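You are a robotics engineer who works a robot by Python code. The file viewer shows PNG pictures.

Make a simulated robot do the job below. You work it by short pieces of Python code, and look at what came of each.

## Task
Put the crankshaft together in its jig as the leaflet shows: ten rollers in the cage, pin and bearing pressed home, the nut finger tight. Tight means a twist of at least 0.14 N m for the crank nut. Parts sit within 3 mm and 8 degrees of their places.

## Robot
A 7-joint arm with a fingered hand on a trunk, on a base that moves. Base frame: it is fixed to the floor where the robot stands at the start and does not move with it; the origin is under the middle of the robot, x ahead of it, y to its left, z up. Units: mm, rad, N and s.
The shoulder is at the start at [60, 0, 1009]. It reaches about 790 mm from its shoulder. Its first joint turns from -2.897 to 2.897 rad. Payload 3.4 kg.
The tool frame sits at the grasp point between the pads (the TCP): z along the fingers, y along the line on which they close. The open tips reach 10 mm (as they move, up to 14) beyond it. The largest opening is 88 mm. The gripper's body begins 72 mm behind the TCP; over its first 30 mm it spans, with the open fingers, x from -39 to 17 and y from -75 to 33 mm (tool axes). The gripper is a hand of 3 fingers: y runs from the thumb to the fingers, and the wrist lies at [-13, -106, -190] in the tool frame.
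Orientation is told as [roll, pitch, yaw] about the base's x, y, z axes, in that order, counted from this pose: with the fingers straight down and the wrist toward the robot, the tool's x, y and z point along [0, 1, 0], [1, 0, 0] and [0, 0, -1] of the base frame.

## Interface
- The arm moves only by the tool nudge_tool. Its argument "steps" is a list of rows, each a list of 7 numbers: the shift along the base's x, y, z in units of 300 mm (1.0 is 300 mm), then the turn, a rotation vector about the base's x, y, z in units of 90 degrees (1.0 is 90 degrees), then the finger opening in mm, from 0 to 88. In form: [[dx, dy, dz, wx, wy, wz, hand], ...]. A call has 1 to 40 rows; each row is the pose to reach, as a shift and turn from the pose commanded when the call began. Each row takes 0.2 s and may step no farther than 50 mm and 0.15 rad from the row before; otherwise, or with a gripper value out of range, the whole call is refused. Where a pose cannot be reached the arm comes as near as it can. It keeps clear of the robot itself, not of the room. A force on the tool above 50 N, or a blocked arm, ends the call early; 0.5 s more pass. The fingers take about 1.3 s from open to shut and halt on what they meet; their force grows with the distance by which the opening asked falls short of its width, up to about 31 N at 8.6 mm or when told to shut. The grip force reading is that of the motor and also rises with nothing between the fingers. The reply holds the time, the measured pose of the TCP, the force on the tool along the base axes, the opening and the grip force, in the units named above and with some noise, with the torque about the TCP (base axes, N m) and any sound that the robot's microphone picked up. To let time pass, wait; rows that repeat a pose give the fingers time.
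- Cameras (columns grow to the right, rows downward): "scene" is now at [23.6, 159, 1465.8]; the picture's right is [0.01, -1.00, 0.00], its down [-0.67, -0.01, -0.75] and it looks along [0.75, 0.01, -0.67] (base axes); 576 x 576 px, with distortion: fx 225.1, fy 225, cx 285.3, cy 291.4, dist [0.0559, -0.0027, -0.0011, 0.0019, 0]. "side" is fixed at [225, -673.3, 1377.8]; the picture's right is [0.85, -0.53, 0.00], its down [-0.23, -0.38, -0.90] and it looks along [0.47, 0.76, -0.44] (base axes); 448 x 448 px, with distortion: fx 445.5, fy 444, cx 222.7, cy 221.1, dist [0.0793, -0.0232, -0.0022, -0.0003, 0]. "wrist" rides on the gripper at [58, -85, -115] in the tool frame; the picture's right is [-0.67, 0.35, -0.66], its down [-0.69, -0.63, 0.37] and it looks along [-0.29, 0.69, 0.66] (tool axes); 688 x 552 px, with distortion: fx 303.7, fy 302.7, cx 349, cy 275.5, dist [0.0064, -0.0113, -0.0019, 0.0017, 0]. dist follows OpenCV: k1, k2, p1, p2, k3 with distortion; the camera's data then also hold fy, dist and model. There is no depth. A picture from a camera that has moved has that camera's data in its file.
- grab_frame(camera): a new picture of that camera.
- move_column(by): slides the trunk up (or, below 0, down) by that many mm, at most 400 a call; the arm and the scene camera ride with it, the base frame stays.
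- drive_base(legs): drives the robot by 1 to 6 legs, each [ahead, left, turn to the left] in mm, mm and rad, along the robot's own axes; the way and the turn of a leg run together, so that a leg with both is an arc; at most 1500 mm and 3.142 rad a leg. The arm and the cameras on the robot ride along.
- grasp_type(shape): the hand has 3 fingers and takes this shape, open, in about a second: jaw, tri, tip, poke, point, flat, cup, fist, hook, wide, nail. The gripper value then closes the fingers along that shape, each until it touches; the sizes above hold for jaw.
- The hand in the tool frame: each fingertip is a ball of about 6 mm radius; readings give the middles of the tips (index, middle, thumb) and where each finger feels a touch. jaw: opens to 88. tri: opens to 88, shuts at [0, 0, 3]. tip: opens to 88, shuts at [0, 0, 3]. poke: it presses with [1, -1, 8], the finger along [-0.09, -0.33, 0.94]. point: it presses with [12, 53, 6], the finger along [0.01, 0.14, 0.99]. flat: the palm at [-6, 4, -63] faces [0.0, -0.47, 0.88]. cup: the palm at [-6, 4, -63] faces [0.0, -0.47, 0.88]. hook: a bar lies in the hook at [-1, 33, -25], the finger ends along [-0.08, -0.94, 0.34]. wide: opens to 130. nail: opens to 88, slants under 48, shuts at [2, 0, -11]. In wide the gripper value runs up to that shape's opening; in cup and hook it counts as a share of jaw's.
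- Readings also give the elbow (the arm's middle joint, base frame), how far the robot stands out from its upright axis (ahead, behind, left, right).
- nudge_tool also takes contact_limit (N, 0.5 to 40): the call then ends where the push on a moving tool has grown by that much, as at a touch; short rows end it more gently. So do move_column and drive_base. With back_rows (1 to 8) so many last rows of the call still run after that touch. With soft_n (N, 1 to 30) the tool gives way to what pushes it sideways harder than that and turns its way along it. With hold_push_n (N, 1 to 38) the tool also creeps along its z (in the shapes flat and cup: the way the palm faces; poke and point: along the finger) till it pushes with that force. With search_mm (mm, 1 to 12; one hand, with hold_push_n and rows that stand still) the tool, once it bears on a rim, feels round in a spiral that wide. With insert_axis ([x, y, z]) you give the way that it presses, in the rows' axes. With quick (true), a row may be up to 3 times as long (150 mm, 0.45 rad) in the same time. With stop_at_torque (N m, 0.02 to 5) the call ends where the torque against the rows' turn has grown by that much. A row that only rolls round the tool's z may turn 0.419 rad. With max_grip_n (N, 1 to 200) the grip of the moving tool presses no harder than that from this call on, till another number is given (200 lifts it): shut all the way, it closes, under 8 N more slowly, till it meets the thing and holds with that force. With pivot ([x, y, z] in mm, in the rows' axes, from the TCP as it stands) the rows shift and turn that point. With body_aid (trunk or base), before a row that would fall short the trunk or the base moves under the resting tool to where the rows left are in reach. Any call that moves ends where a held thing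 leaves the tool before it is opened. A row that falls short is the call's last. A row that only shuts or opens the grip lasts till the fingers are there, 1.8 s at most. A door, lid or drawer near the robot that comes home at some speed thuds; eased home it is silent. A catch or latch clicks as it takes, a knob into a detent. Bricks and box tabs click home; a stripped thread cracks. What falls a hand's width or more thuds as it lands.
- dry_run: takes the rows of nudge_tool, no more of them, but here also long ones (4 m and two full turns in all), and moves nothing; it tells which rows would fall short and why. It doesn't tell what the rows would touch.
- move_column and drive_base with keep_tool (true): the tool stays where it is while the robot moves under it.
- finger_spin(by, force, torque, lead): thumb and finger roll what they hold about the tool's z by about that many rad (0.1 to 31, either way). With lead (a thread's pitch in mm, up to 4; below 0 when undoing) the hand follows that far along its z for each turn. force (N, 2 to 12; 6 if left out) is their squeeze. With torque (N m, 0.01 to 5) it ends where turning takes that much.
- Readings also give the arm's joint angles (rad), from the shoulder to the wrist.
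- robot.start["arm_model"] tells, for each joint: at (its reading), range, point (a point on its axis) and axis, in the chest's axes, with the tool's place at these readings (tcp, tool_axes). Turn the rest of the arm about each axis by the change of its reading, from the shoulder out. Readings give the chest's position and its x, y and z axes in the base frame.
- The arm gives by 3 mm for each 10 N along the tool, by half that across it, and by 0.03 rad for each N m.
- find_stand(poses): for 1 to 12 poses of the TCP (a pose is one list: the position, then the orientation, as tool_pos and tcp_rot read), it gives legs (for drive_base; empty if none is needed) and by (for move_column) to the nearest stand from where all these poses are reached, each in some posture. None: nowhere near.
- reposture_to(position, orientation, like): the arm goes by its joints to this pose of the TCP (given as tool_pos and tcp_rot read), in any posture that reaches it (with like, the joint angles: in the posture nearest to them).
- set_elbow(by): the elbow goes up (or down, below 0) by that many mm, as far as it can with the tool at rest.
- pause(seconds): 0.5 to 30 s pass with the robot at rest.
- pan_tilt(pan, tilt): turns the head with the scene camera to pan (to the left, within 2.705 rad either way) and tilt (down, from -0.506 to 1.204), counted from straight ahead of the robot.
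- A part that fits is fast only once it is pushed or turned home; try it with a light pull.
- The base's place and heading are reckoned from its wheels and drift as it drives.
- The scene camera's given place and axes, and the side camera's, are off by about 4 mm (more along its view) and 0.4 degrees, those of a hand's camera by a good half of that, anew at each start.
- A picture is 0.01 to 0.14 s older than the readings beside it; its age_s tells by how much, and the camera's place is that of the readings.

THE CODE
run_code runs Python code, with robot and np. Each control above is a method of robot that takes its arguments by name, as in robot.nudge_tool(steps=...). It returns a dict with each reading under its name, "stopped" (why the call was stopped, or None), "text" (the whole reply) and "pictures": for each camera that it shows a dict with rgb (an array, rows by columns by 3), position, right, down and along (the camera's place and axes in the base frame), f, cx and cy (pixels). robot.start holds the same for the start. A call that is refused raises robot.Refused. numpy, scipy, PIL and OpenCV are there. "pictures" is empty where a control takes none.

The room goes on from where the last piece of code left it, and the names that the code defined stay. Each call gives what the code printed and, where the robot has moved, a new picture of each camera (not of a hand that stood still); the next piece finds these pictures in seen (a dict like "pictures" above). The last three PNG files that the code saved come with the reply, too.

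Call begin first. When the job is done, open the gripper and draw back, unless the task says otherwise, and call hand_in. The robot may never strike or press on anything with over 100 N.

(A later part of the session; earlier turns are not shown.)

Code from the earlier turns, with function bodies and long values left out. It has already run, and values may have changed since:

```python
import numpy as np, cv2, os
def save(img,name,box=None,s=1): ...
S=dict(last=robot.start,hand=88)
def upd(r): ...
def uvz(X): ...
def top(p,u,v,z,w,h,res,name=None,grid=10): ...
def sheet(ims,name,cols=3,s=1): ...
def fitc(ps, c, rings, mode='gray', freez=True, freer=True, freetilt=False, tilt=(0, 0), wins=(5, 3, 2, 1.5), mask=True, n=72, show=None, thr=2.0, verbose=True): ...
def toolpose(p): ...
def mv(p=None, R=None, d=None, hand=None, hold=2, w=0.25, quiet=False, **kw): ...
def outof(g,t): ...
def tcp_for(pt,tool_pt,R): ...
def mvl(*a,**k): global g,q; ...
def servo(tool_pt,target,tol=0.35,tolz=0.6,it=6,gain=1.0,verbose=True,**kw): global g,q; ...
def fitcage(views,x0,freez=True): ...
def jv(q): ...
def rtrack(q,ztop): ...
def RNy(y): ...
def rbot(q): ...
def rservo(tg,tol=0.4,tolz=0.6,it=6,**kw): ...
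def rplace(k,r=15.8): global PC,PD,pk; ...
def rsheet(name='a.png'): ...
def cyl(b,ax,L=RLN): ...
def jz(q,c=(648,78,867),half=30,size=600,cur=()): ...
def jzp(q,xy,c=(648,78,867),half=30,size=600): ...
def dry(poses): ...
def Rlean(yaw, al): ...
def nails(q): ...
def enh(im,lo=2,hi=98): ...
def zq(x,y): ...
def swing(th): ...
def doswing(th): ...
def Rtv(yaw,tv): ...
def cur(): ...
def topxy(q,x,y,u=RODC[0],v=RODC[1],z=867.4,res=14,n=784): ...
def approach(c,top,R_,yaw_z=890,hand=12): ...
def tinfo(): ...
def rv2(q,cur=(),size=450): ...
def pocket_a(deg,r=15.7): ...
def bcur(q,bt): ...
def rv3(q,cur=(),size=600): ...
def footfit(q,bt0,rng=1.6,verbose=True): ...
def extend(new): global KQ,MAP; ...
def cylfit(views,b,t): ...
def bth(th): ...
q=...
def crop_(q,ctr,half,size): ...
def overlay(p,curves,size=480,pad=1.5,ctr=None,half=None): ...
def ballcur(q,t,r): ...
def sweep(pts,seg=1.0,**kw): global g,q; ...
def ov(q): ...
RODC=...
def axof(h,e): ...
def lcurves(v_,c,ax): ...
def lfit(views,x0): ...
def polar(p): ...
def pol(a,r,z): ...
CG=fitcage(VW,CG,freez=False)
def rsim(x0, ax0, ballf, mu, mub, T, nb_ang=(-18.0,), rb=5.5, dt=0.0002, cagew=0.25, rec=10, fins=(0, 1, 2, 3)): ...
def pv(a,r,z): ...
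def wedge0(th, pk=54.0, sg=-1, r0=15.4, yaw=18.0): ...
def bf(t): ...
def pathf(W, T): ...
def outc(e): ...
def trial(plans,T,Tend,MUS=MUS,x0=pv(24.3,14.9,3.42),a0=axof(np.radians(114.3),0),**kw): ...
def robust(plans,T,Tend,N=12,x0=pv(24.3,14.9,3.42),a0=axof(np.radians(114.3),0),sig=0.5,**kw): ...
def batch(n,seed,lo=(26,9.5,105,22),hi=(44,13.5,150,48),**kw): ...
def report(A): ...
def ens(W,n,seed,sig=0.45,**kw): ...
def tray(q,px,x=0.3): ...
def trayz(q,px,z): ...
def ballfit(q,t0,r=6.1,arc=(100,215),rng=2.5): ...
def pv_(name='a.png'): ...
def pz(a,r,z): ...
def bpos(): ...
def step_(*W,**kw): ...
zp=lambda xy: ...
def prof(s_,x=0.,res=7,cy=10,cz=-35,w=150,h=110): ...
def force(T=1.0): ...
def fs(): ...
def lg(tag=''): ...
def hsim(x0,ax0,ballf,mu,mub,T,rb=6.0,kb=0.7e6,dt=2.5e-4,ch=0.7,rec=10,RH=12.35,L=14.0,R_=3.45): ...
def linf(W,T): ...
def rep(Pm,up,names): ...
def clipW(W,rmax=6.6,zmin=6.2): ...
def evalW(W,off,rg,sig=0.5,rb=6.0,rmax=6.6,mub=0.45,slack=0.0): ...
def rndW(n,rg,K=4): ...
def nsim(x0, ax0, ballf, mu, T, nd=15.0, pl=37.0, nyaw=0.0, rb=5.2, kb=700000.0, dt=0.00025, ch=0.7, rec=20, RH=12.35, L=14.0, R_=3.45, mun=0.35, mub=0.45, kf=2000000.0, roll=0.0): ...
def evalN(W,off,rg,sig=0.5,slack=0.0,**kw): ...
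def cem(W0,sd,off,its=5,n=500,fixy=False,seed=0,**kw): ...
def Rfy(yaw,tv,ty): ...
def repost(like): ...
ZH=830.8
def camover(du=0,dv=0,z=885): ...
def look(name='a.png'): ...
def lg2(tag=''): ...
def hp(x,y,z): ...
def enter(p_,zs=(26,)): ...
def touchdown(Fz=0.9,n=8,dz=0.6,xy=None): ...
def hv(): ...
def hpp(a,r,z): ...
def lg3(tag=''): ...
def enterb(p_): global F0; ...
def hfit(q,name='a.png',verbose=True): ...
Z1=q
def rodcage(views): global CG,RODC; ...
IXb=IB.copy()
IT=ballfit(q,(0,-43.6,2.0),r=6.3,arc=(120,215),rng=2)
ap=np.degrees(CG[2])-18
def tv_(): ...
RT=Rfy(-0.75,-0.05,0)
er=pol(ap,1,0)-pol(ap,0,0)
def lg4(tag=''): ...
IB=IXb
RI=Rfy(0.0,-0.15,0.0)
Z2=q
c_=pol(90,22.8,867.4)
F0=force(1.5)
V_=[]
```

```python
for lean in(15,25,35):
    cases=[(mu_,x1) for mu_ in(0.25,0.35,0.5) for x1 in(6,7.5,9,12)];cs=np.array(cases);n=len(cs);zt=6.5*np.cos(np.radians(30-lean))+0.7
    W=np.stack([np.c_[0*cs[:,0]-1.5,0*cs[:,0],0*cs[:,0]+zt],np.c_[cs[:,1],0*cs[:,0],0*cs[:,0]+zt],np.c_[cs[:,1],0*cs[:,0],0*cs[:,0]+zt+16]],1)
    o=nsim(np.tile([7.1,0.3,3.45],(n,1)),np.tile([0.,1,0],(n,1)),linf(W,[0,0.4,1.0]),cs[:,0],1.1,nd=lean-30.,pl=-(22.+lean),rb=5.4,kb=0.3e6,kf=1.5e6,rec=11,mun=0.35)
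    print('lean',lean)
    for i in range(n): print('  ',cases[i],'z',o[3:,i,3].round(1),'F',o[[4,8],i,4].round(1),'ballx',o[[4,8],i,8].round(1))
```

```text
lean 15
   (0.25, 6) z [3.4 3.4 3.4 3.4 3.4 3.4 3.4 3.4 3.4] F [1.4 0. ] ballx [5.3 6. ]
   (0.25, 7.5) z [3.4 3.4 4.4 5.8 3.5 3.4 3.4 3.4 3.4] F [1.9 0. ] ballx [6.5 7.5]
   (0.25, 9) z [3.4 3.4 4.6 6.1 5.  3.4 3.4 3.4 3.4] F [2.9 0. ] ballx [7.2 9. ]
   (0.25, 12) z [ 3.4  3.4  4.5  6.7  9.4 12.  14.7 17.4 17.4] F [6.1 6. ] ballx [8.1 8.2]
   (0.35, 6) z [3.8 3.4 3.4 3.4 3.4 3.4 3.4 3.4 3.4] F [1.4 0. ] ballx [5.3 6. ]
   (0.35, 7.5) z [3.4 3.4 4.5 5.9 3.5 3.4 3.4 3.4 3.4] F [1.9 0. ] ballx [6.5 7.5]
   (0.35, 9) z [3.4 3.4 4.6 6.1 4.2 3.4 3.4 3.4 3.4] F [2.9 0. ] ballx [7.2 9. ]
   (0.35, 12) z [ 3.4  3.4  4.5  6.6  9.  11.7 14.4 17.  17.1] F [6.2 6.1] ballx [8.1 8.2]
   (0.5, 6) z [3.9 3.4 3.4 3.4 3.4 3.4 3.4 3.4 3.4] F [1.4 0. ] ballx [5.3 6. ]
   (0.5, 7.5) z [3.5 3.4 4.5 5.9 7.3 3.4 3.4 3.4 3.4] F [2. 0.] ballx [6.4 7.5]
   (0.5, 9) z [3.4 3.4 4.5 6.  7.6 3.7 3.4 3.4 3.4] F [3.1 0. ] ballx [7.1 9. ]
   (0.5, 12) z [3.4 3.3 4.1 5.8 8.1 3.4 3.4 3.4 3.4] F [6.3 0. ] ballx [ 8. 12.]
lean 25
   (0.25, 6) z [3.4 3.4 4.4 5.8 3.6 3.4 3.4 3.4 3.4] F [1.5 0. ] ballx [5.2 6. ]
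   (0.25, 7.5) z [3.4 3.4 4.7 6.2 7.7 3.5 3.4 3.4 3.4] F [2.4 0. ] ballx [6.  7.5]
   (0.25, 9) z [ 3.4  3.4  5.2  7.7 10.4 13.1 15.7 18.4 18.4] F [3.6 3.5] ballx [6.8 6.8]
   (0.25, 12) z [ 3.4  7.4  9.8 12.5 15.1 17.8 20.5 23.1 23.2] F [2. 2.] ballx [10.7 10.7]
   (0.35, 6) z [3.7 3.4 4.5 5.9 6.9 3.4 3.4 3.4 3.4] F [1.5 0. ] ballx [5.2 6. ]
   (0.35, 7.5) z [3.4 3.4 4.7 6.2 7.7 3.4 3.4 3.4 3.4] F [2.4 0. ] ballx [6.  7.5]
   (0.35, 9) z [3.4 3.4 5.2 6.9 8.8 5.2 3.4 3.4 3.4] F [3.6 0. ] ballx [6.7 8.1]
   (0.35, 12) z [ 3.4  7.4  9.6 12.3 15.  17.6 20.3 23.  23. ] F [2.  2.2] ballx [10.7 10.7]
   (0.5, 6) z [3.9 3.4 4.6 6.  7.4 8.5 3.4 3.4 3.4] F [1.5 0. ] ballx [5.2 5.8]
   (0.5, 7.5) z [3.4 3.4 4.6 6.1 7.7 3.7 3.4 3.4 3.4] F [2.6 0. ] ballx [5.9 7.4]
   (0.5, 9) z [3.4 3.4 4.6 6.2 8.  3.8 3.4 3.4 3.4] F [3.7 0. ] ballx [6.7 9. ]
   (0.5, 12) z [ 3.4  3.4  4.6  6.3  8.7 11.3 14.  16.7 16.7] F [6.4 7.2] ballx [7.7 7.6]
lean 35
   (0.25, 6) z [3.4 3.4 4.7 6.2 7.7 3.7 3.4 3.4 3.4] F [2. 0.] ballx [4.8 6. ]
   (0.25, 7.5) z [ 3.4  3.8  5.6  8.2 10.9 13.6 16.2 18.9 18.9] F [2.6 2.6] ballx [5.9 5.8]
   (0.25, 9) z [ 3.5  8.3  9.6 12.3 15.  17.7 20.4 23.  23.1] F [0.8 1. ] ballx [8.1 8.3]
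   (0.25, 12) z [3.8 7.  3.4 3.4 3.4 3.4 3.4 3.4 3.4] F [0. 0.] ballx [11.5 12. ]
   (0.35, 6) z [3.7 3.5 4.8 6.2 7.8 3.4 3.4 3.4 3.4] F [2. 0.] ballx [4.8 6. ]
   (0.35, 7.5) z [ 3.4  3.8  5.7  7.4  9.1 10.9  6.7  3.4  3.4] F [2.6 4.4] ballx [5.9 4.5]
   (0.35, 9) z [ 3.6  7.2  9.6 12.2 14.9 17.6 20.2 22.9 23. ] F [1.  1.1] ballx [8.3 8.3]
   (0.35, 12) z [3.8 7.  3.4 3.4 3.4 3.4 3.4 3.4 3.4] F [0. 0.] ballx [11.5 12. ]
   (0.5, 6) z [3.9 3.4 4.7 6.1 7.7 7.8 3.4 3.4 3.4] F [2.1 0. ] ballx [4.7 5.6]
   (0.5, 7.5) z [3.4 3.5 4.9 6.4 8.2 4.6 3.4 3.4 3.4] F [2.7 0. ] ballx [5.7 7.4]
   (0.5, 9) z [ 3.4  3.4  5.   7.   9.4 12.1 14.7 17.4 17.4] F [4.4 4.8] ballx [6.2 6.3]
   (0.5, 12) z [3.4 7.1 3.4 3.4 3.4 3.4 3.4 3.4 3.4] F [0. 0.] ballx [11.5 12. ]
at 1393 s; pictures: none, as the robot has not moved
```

```python
RI=Rfy(1.0,0.35,0.05);mvl(d=(0,0,15));mvl(tcp_for(hp(0,0,75),IB,RI),RI);H=look(None);rodcage([q]);print(S['last']['joint angles'])
a0=np.degrees(CG[2])+18+36*4
mvl(tcp_for(hp(0,0,54),IB,RI),RI);servo(IB,pol(a0,4,872),tol=0.6,it=2,verbose=False);servo(IB,pol(a0,6.5,861.5),tol=0.5,it=3,verbose=False);F0=force(1)
servo(IB,pol(a0,9.8,861.5),tol=0.4,it=3,verbose=False);lg3()
V_=[jz(q,c=RODC,half=45,size=600)]
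sweep([pol(a0+k*10,9.9,861.5) for k in range(1,8)],seg=1.0);lg3();V_.append(jz(q,c=RODC,half=45,size=600));sheet(V_,'a.png',cols=2)
```

```text
c [-4.1 -6.1] ang 236 r 7.4 head 326 along 0.0 off -7.4 len 12.1 wid 1.9
rod [635.66  68.59 867.4 ] cage [636.18  69.36] 5.5
[-2.449, -0.948, -1.819, 1.536, -0.789, 1.124, -0.318]
 ball [-8.6  1.9 30.4] F [-0.21  0.13  0.49] tip [0.4, 43.0, 3.1] None 
  t 1409.6 gap 72.9 grip 0.2 tips [ 0.4 43.   3.1] [  0.  -44.3   2.2] touch None F [-0.03, 0.45, 0.57] 
  ball at [630.37  59.82 862.44]
 ball [-4.  -9.2 31.6] F [-0.06  0.66  0.5 ] tip [0.4, 43.0, 3.1] None
at 1410 s; pictures: scene, wrist, side, a.png
```

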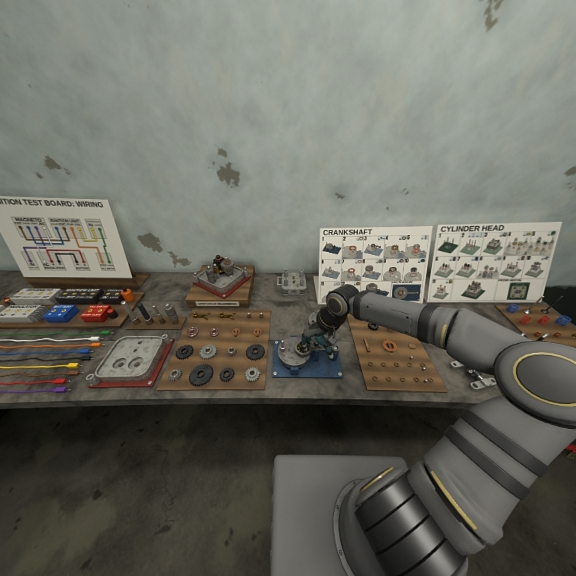

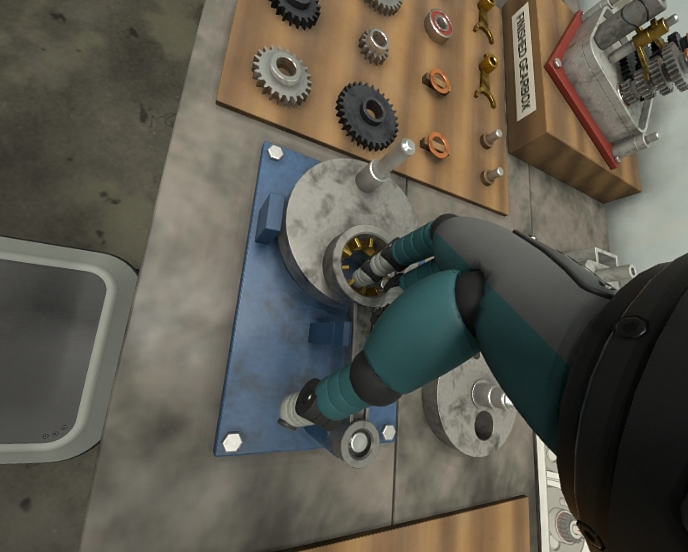

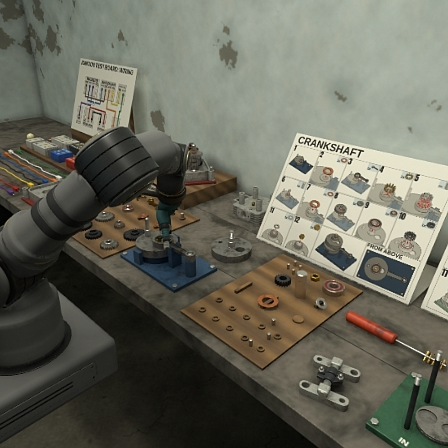

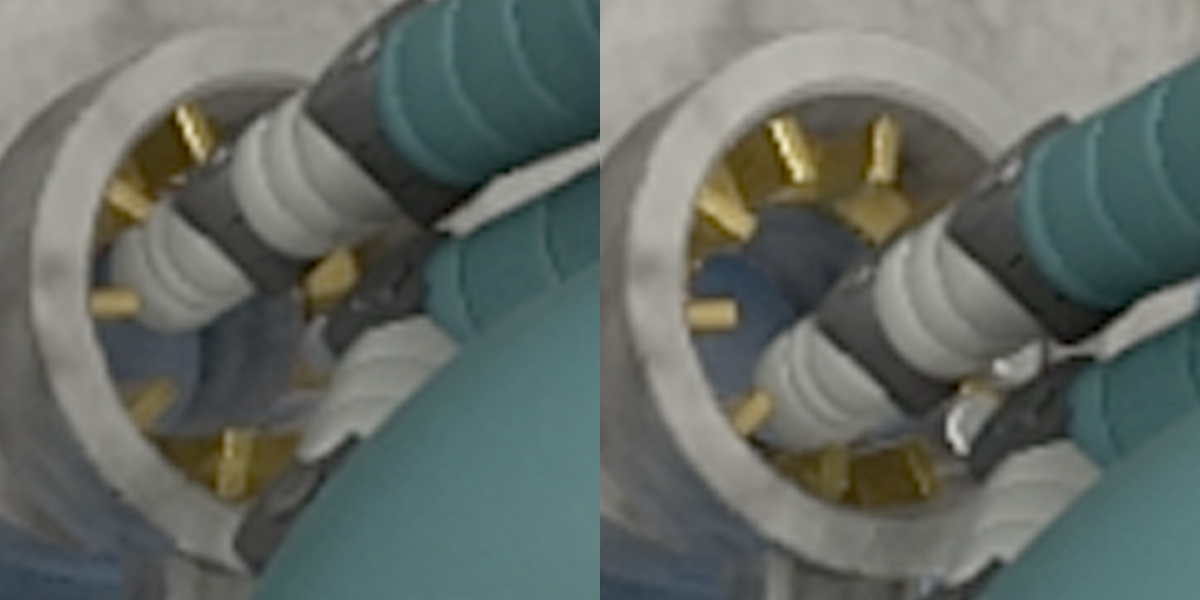

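```python
mvl(d=pol(0,0,863)-outof(q,IB),step=3);mvl(d=(0,0,25));mv(tcp_for((680,40,1000),IB,RI),RI,quiet=True);repost([0.2,0.3,0.2,1.7,0.1,1.1,-0.9])
mvl(tcp_for((690,60,900),IB,RI),RI);H=look();print(S['last']['joint angles'])
```

```text
[0.105, 0.227, 0.136, 1.522, 0.243, 1.269, -1.007] [346.3, 34.6, 1253.7] None
c [-4.2 -6. ] ang 235 r 7.3 head 146 along 0.1 off 7.3 len 12.4 wid 1.9
[-0.019, 0.487, 0.164, 1.541, 0.209, 0.96, -0.922]
at 1420 s; pictures: scene, wrist, side, a.png
```

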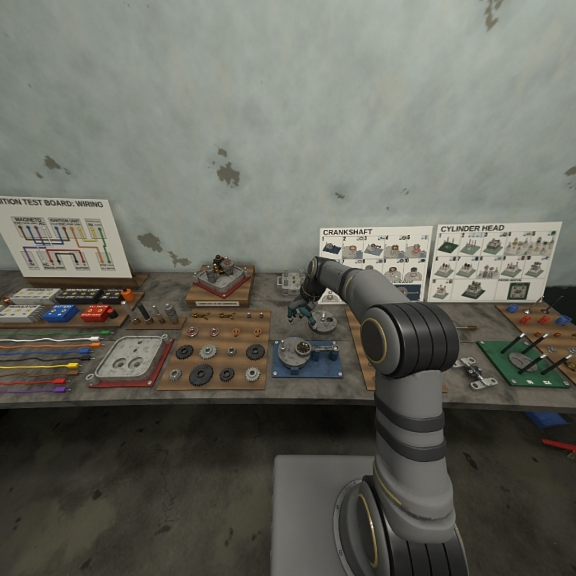

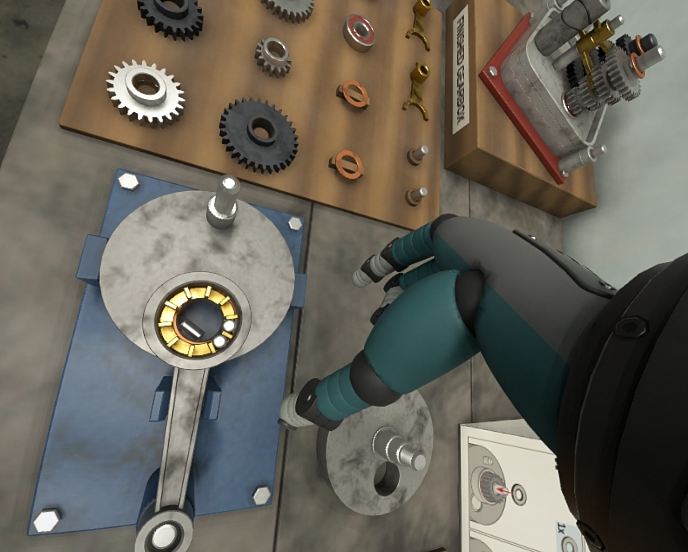

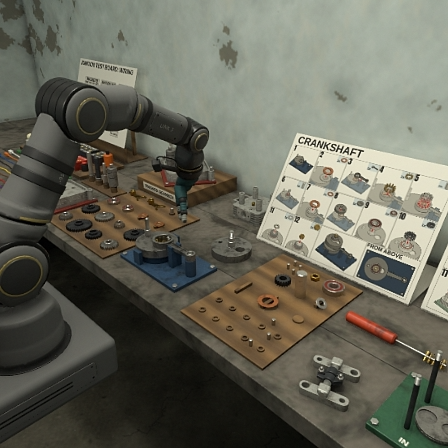

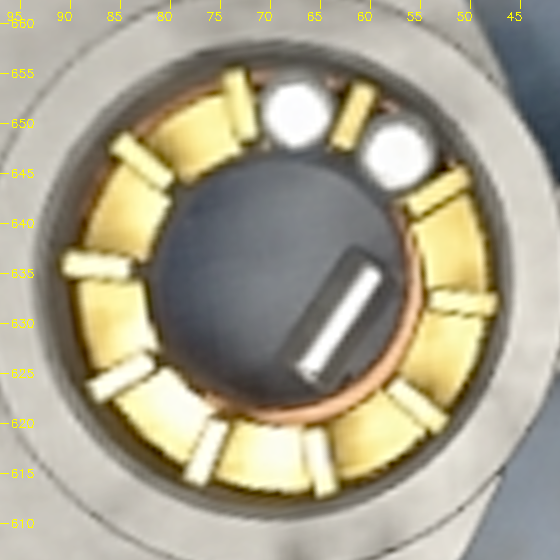

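```python
CG[2]=np.radians(13);rodcage([q]);RI=Rfy(1.0,0.2,0.08)
mvl(tcp_for(pol(-82,14,890),IB,RI),RI);servo(IB,pol(-82,14,874),tol=0.6,it=2,verbose=False);servo(IB,pol(-82,14,870),tol=0.5,tolz=0.4,it=4,verbose=False);F0=force(1);V_=[]
for a_ in(-40,10,60):
    a1=polar(outof(q,IB))[0];sweep([pol(x,14,870) for x in np.linspace(a1,a_,6)[1:]],seg=1.0);V_.append(jz(q,c=RODC,half=45,size=500))
mvl(d=(0,0,14));RI=Rfy(1.0,0.35,0.08);mvl(tcp_for((690,60,890),IB,RI),RI);H=look(None);sheet(V_,'b.png',cols=3);save(H['im'],'a.png')
```

```text
rod [633.71  68.46 867.4 ] cage [633.5   68.03] 12.5
  t 1432.1 gap 75.4 grip 0.0 tips [-0.2 43.5  3.5] [  0.  -44.3   2.2] touch [[-2.6, 45.4, 5.2], None, None] F [-2.59, -0.32, 0.63] 
  ball at [642.66  59.99 868.97]
  t 1438.7 gap 74.0 grip 0.1 tips [ 0.2 42.   3.9] [  0.  -44.3   2.2] touch [[-0.9, 44.5, 5.7], None, None] F [-1.01, -3.1, 1.42] 
  ball at [647.48  69.43 871.22]
  t 1442.4 gap 72.7 grip 0.1 tips [-0.9 42.2  2.8] [  0.  -44.3   2.2] touch None F [0.36, 0.59, 1.81] 
  ball at [641.08  81.95 869.24]
c [-4.1 -6.1] ang 236 r 7.4 head 326 along 0.0 off -7.4 len 12.3 wid 1.9
at 1446 s; pictures: scene, wrist, side, b.png, a.png
```

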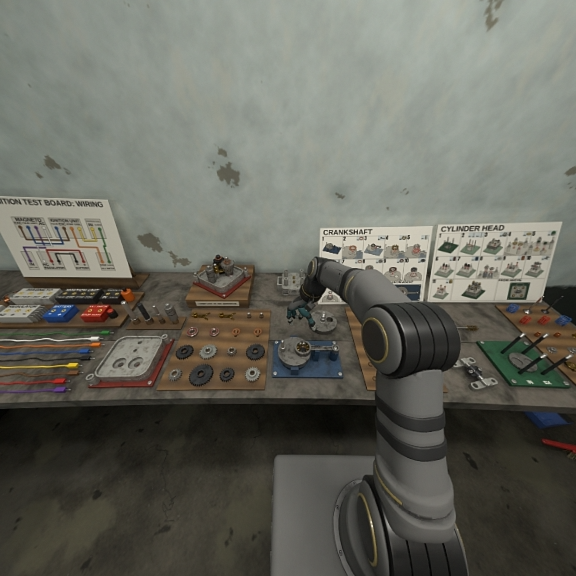

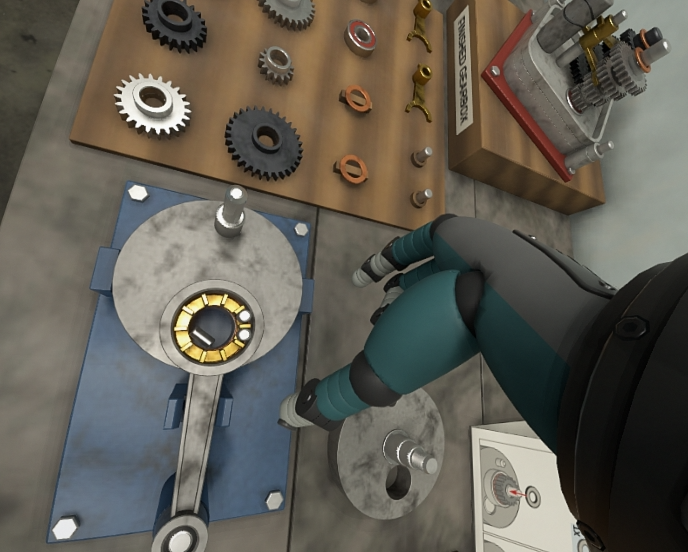

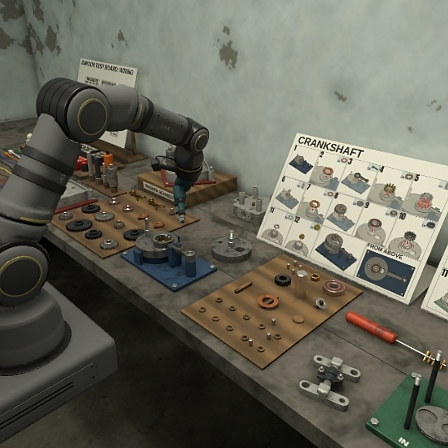

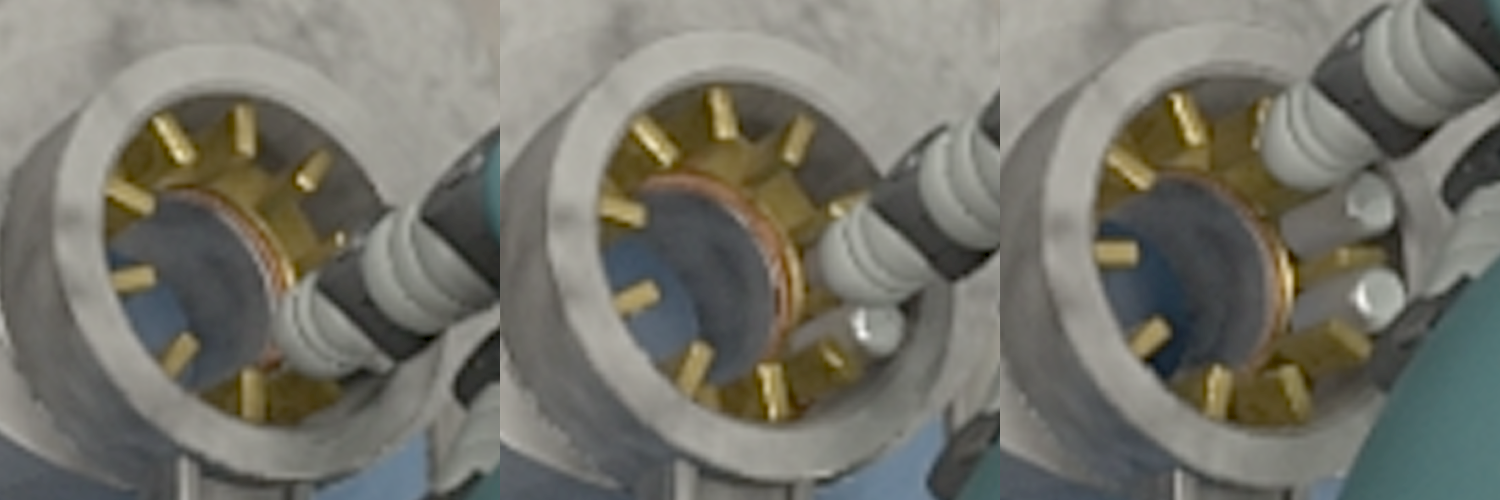

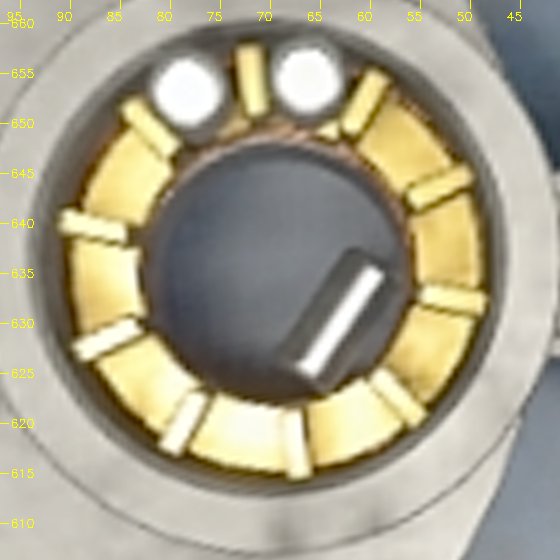

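```python
AS=229.;es=hpp(AS,1,0)-hpp(AS,0,0);et=np.cross([0,0,1],es);NT=np.array([0.0,47.8,7.7]);IB=np.array([0.0,43.1,3.1])
def lg5(tag=''):
    F=fs()-F0;L=S['last'];tc=L.get('touch');p_=outof(q,NT)-hp(0,0,0)
    print(tag,'nail r %.1f t %.1f z %.1f | Fr %.1f Ft %.1f Fz %.1f'%(p_@es,p_@et,p_[2],F@es,F@et,F[2]),L['fingertips'][0],tc,L['stopped'] or '')
def nto(r_,z_,R_=None,t_=0,**kw):
    k=dict(step=1.2,hold=4);k.update(kw);tgt=hp(0,0,z_)+es*r_+et*t_
    if R_ is None: mvl(d=tgt-outof(q,NT),**k)
    else: mvl(d=tcp_for(tgt,NT,R_)-tcp_for(outof(q,NT),NT,S['cR']),R=R_,astep=0.03,**k)
RI=Rfy(np.radians(46),0.42,0.1);mvl(tcp_for(hp(0,0,52),NT,RI),RI);servo(NT,hp(0,0,38),tol=0.7,tolz=2,it=2,verbose=False);F0=force(1.5)
nto(1.5,12,step=5,contact_limit=2.5);lg5();nto(1.8,9);lg5();F0=0.5*(F0+force(1))
for z_ in(6,4,2.5,1.5):
    nto(2.0,z_);lg5()
    if (fs()-F0)[2]>3.5: break
save(jz(q,c=(635,69,855),half=40,size=800),'a.png')
```

```text
nail r 1.0 t -0.5 z 10.7 | Fr -0.2 Ft 0.1 Fz -0.3 [-0.7, 43.4, 3.4] None 
 nail r 2.6 t 0.3 z 9.0 | Fr -0.3 Ft 0.1 Fz -0.2 [-0.7, 43.4, 3.4] None 
 nail r 1.3 t -0.1 z 6.2 | Fr 0.1 Ft -0.1 Fz 0.3 [-0.7, 43.4, 3.4] None 
 nail r 1.8 t -0.2 z 4.1 | Fr -1.2 Ft -0.3 Fz 3.2 [-0.7, 43.4, 3.4] None 
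 nail r 1.6 t 0.2 z 2.9 | Fr -1.0 Ft -1.1 Fz 3.1 [-0.7, 43.4, 3.4] None 
 nail r 1.9 t -0.8 z 1.6 | Fr -2.1 Ft -1.3 Fz 4.9 [-0.7, 43.4, 3.4] None
at 1462 s; pictures: scene, wrist, side, a.png
```

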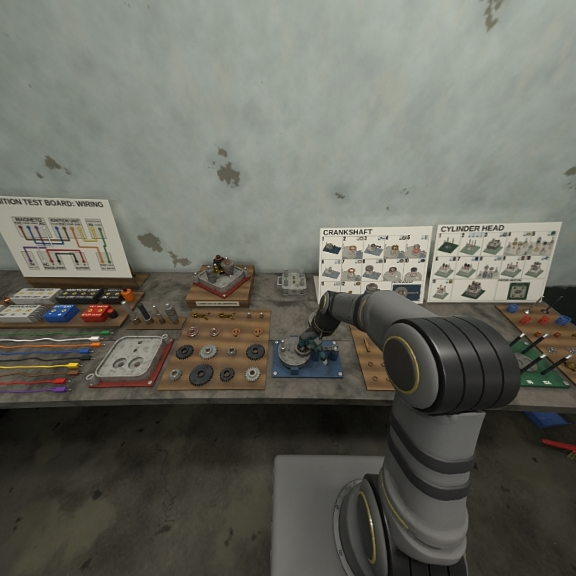

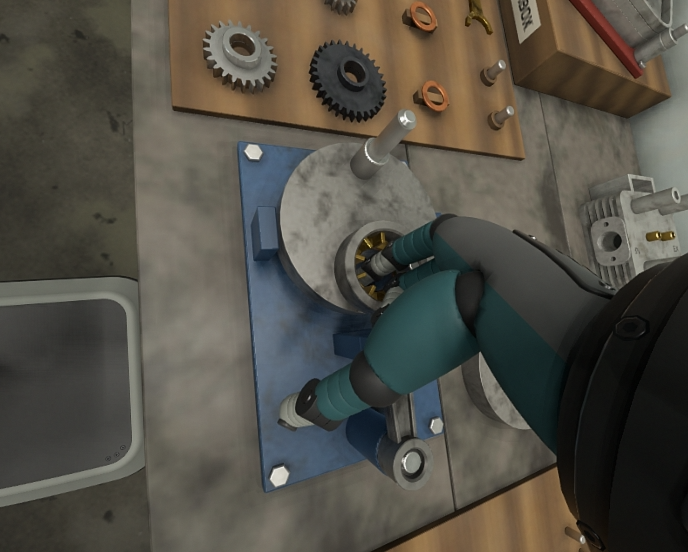

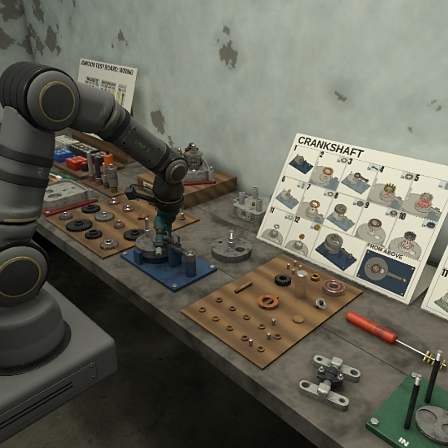

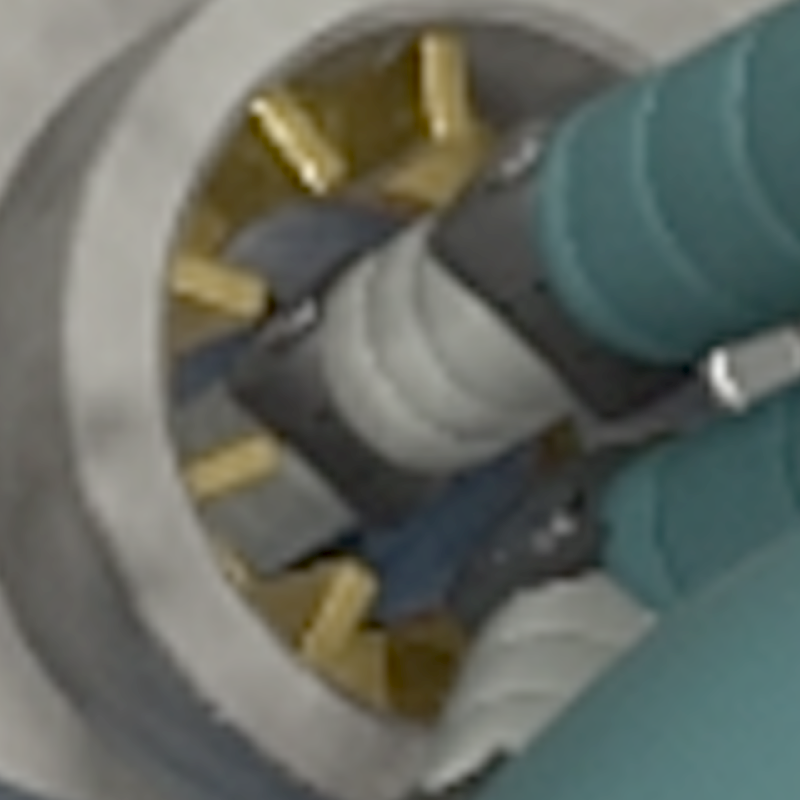

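```python
def wrench(n=10):
    A=[]
    for i in range(n):
        r=upd(robot.pause(seconds=0.5));A.append(np.r_[uvz(np.array(r['mean force'])),uvz(np.array(r['ft_torque']))])
    return np.mean(A,0)
print(S['last']['fingertips']);W1=wrench(14);tp1=uvz(toolpose(q)[0]);pb=outof(q,IB);pm=outof(q,(-9,27,-28))
nto(2.0,8);lg5();W0_=wrench(14);D=W1-W0_;print(D)
F=D[:3];T_=D[3:]*1000
for nm,p_ in(('index ball',pb),('middle knuckle',pm)): print(nm,p_-hp(0,0,0),np.cross(p_-tp1,F).round(0),'meas',T_.round(0))
```

```text
[[-0.7, 43.4, 3.4], [-6.5, -2.7, -41.0], [0.0, -44.3, 2.2]]
 nail r 3.9 t 1.1 z 6.9 | Fr -0.2 Ft -0.3 Fz 0.1 [-0.7, 43.4, 3.4] None 
[ 0.51  2.63  4.79  0.07 -0.15  0.08]
index ball [-3.22 -3.05  7.69] [ 185. -137.   55.] meas [  66. -146.   79.]
middle knuckle [  3.5  -13.4   41.68] [  47. -152.   78.] meas [  66. -146.   79.]
at 1481 s; pictures: scene, wrist, side
```

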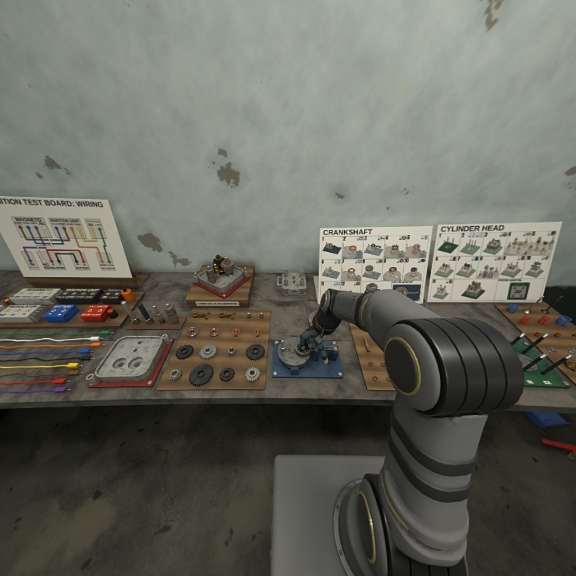

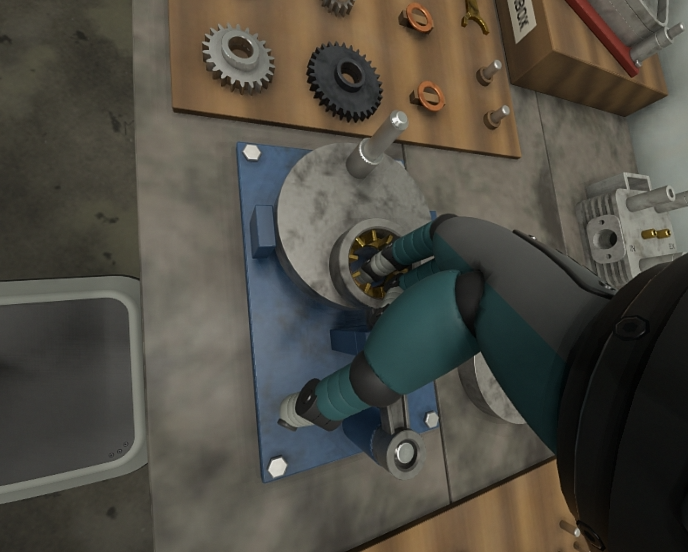

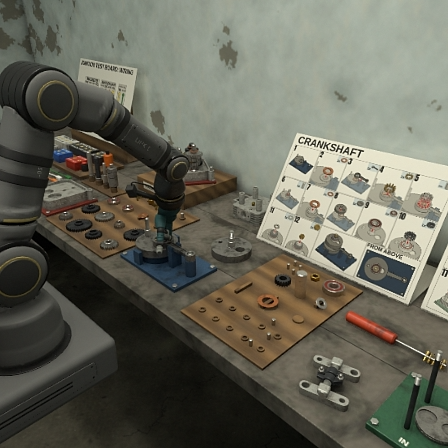

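```python
RI=Rfy(np.radians(46),0.58,0.03);nto(2.3,8,RI);lg5();nto(2.3,8);lg5();F0=force(2)
for z_ in(5.5,3.5,2,1.0,0.3):
    nto(2.3,z_);lg5()
    if (fs()-F0)[2]>3.5: break
save(jz(q,c=(635,69,855),half=40,size=800),'a.png')
```

```text
nail r 1.0 t -0.8 z 8.9 | Fr 0.3 Ft -0.1 Fz 0.7 [-0.7, 43.4, 3.4] None 
 nail r 2.3 t -0.0 z 7.6 | Fr 0.4 Ft -0.2 Fz -0.0 [-0.7, 43.4, 3.4] None 
 nail r 2.3 t 0.2 z 6.0 | Fr 0.1 Ft 0.5 Fz 0.5 [-0.7, 43.4, 3.4] None 
 nail r 2.4 t -0.2 z 3.3 | Fr 0.1 Ft 0.4 Fz 0.0 [-0.7, 43.4, 3.4] None 
 nail r 2.0 t 0.6 z 2.4 | Fr -0.0 Ft 0.0 Fz 1.3 [-0.7, 43.4, 3.4] None 
 nail r 2.0 t -0.8 z 0.9 | Fr 0.0 Ft 1.0 Fz 4.2 [-0.7, 43.4, 3.4] None
at 1501 s; pictures: scene, wrist, side, a.png
```

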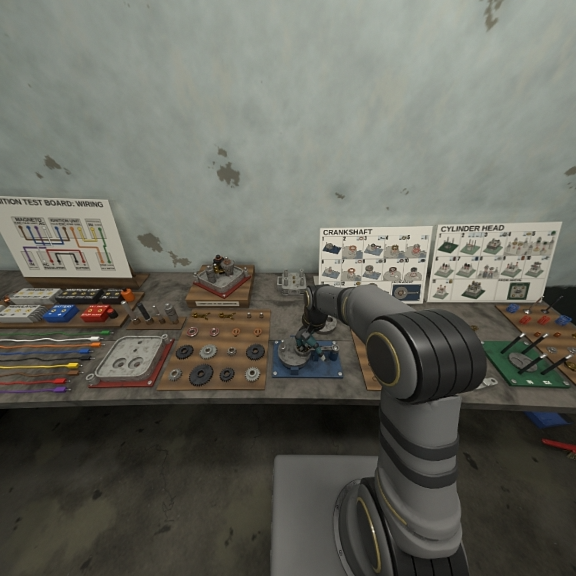

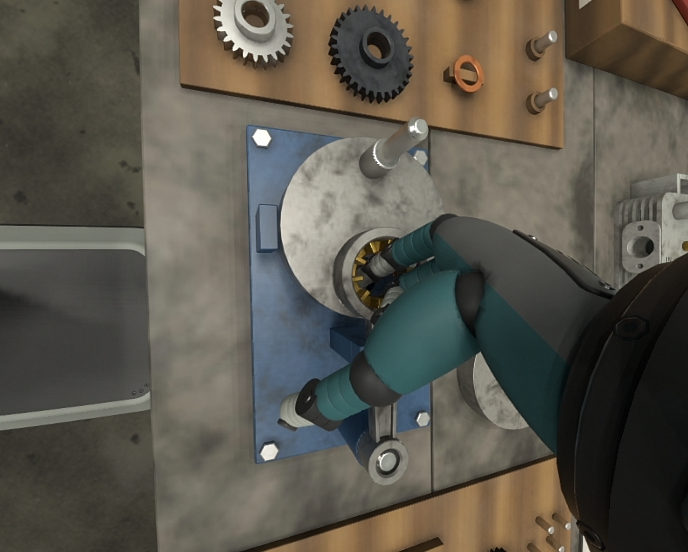

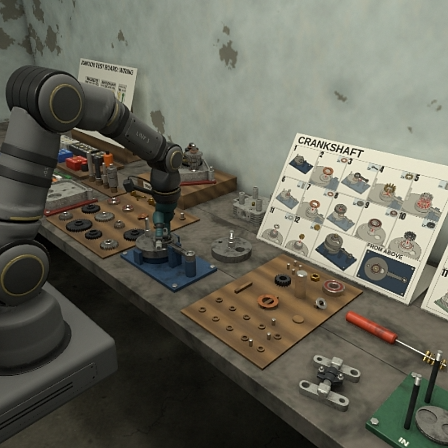

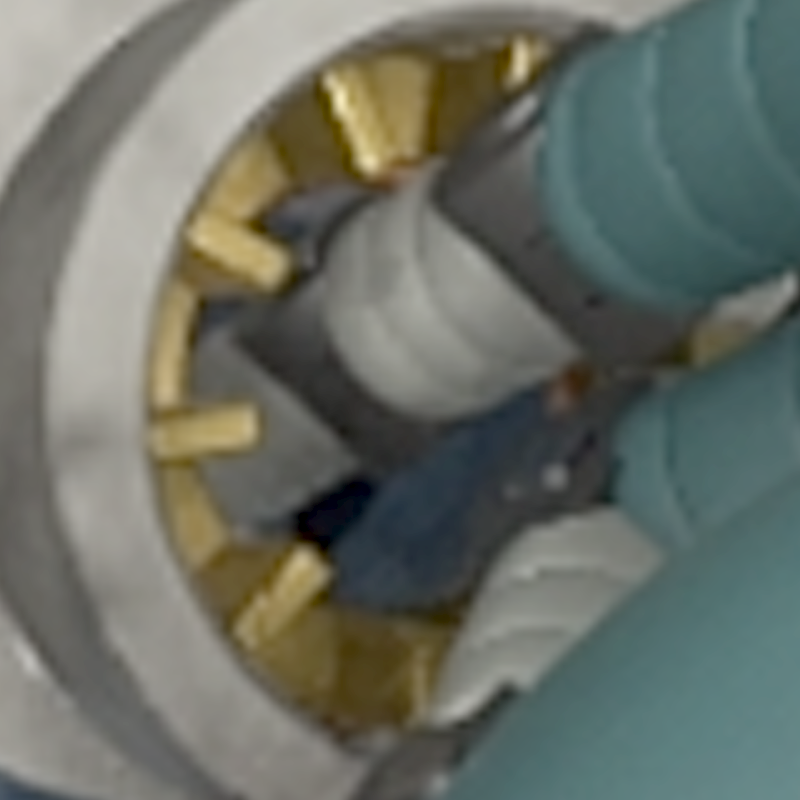

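```python
W1=wrench(12);tp1=uvz(toolpose(q)[0]);q1=q
nto(2.3,5);lg5();W0_=wrench(12);D=W1-W0_;print(D);F=D[:3];T_=D[3:]*1000
for nm,t_ in(('nail',NT),('index PIP',(4.5,40,-29)),('middle knuckle',(-9,27,-28)),('middle DIP',(-9,4,-24))):
    p_=outof(q1,t_);print(nm,(p_-hp(0,0,0)).round(1),np.cross(p_-tp1,F).round(0),'meas',T_.round(0))
p0=np.cross(F,T_)/(F@F)+tp1
for z_ in(0,7,33,36.6): print(z_,(p0+F*(ZH+z_-p0[2])/F[2]-hp(0,0,0)).round(1))
```

```text
nail r 2.3 t 0.0 z 4.0 | Fr -0.1 Ft 0.6 Fz 0.2 [-0.7, 43.4, 3.4] None 
[ 0.37  0.38  3.2   0.06 -0.05 -0.01]
nail [-1.9 -1.   0.9] [ 96. -91.  -0.] meas [ 57. -46.  -8.]
index PIP [ 5.  11.  36.1] [ 121. -100.   -2.] meas [ 57. -46.  -8.]
middle knuckle [ 6.7 -6.8 41.9] [  62. -103.    5.] meas [ 57. -46.  -8.]
middle DIP [ -8.3 -22.2  51. ] [  9. -52.   5.] meas [ 57. -46.  -8.]
0 [-16.2 -13.    0. ]
7 [-15.4 -12.2   7. ]
33 [-12.4  -9.1  33. ]
36.6 [-12.   -8.7  36.6]
at 1519 s; pictures: scene, wrist, side
```

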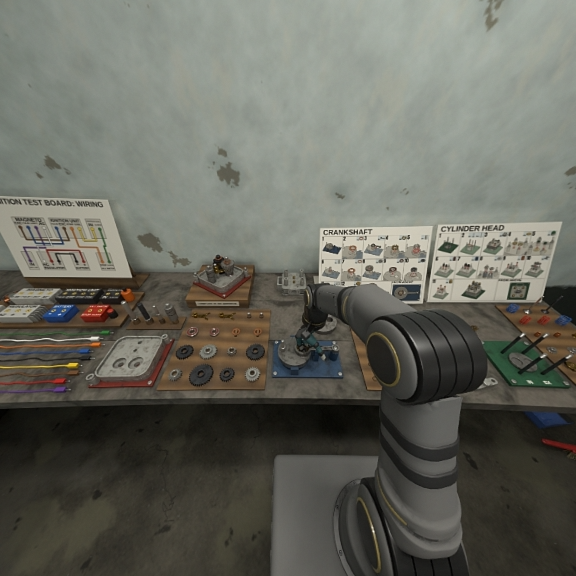

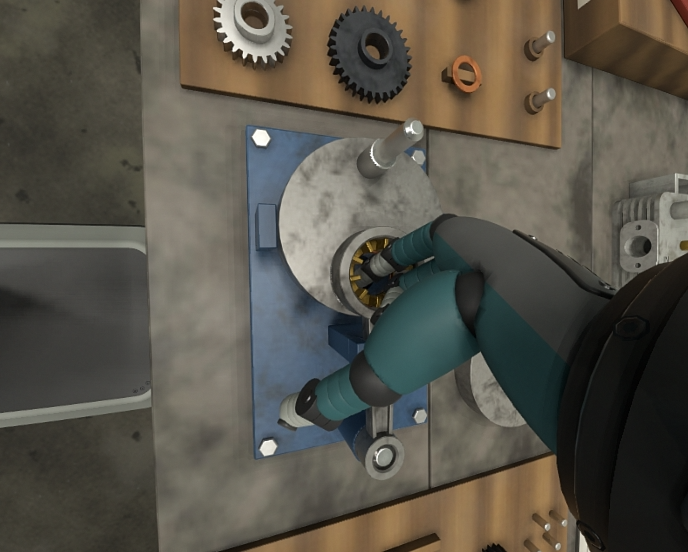

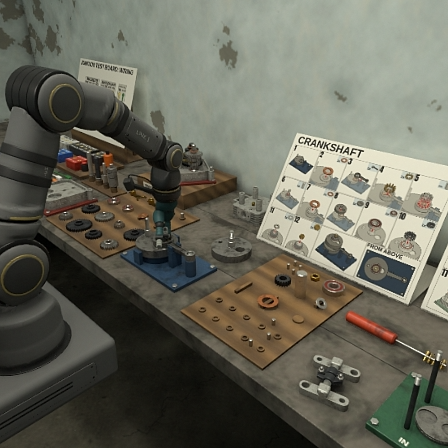

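```python
nto(1,14,step=4);H=look();rodcage([q])
```

```text
c [-5.5 -5.5] ang 225 r 7.8 head 315 along 0.1 off -7.8 len 12.2 wid 1.6
rod [635.57  69.26 867.4 ] cage [635.71  69.74] 8.9
at 1523 s; pictures: scene, wrist, side, a.png
```

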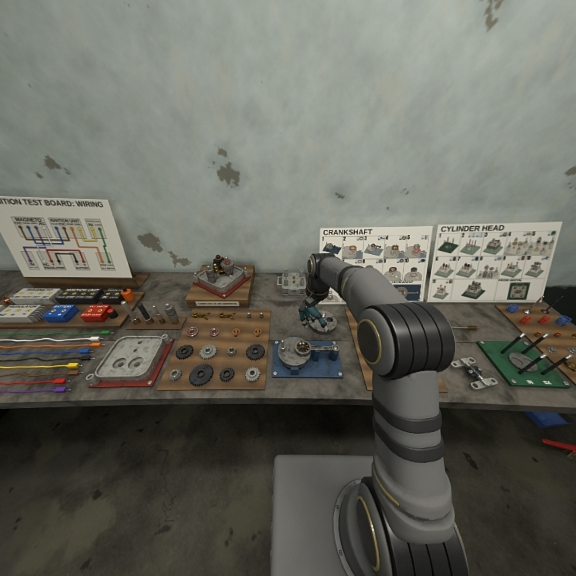

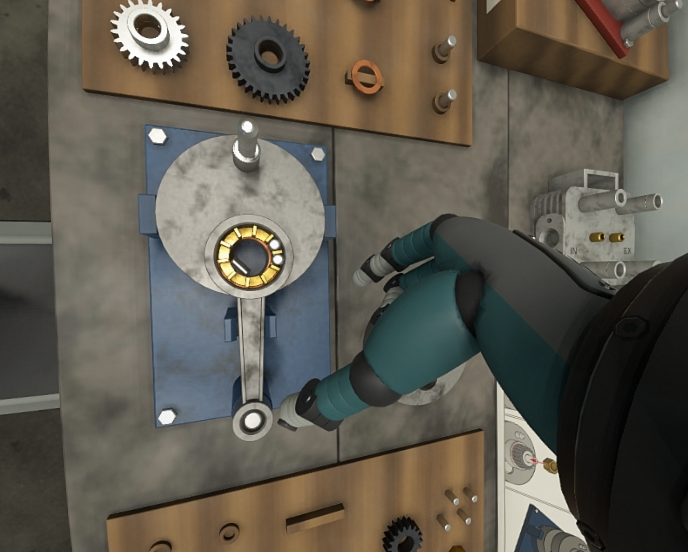

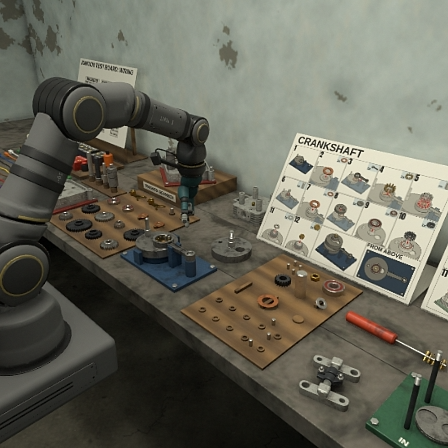

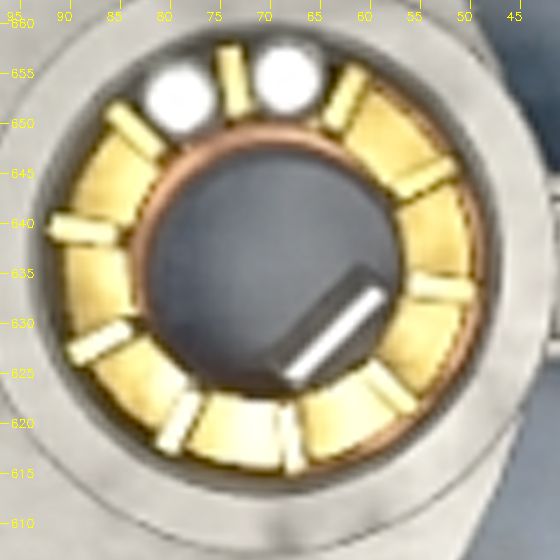

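```python
def setAS(a):
    global AS,es,et
    AS=a;es=hpp(AS,1,0)-hpp(AS,0,0);et=np.cross([0,0,1],es)
setAS(225.5);RI=Rfy(np.radians(45.5),0.58,0.03)
def enter2(r_=2.5):
    global F0
    mvl(tcp_for(hp(0,0,52),NT,RI),RI);servo(NT,hp(0,0,38),tol=0.7,tolz=2,it=2,verbose=False)
    nto(r_,11,step=5,contact_limit=2.5);nto(r_,9);F0=force(2)
enter2()
for z_ in(5,3,1.8,0.9):
    nto(2.7,z_);lg5()
    if (fs()-F0)[2]>2.5: break
V_=[hv()]
for r_ in(4,5.2,6.4,7.6):
    mvl(d=es*1.25-et*0.5*((outof(q,NT)-hp(0,0,0))@et),hold=5);lg5('adv');V_.append(hv())
    if (fs()-F0)@es<-5: break
sheet(V_,'a.png',cols=3)
```

```text
nail r 3.3 t -0.0 z 4.9 | Fr 0.1 Ft 0.3 Fz 0.6 [-0.7, 43.4, 3.4] None 
 nail r 3.0 t 0.2 z 3.3 | Fr 0.1 Ft -0.1 Fz 0.8 [-0.7, 43.4, 3.4] None 
 nail r 1.9 t -0.4 z 2.1 | Fr 0.1 Ft 0.0 Fz 0.9 [-0.7, 43.4, 3.4] None 
 nail r 2.3 t -0.2 z 1.3 | Fr -0.6 Ft 0.1 Fz 2.0 [-0.7, 43.4, 3.4] None 
adv nail r 4.0 t -0.0 z 1.4 | Fr -0.6 Ft -0.2 Fz 2.7 [-0.4, 42.1, 2.5] None 
adv nail r 4.6 t 0.7 z 1.2 | Fr -1.2 Ft -0.2 Fz 3.7 [0.4, 42.6, 2.6] [[0.2, 43.1, 3.5], None, None] 
adv nail r 5.8 t -0.5 z 1.3 | Fr -1.6 Ft -0.0 Fz 5.0 [0.4, 42.6, 2.6] None 
adv nail r 7.5 t -0.4 z 1.2 | Fr -1.9 Ft 0.3 Fz 4.5 [0.4, 42.6, 2.6] [[-0.3, 40.2, 5.6], None, None]
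at 1546 s; pictures: scene, wrist, side, a.png
```

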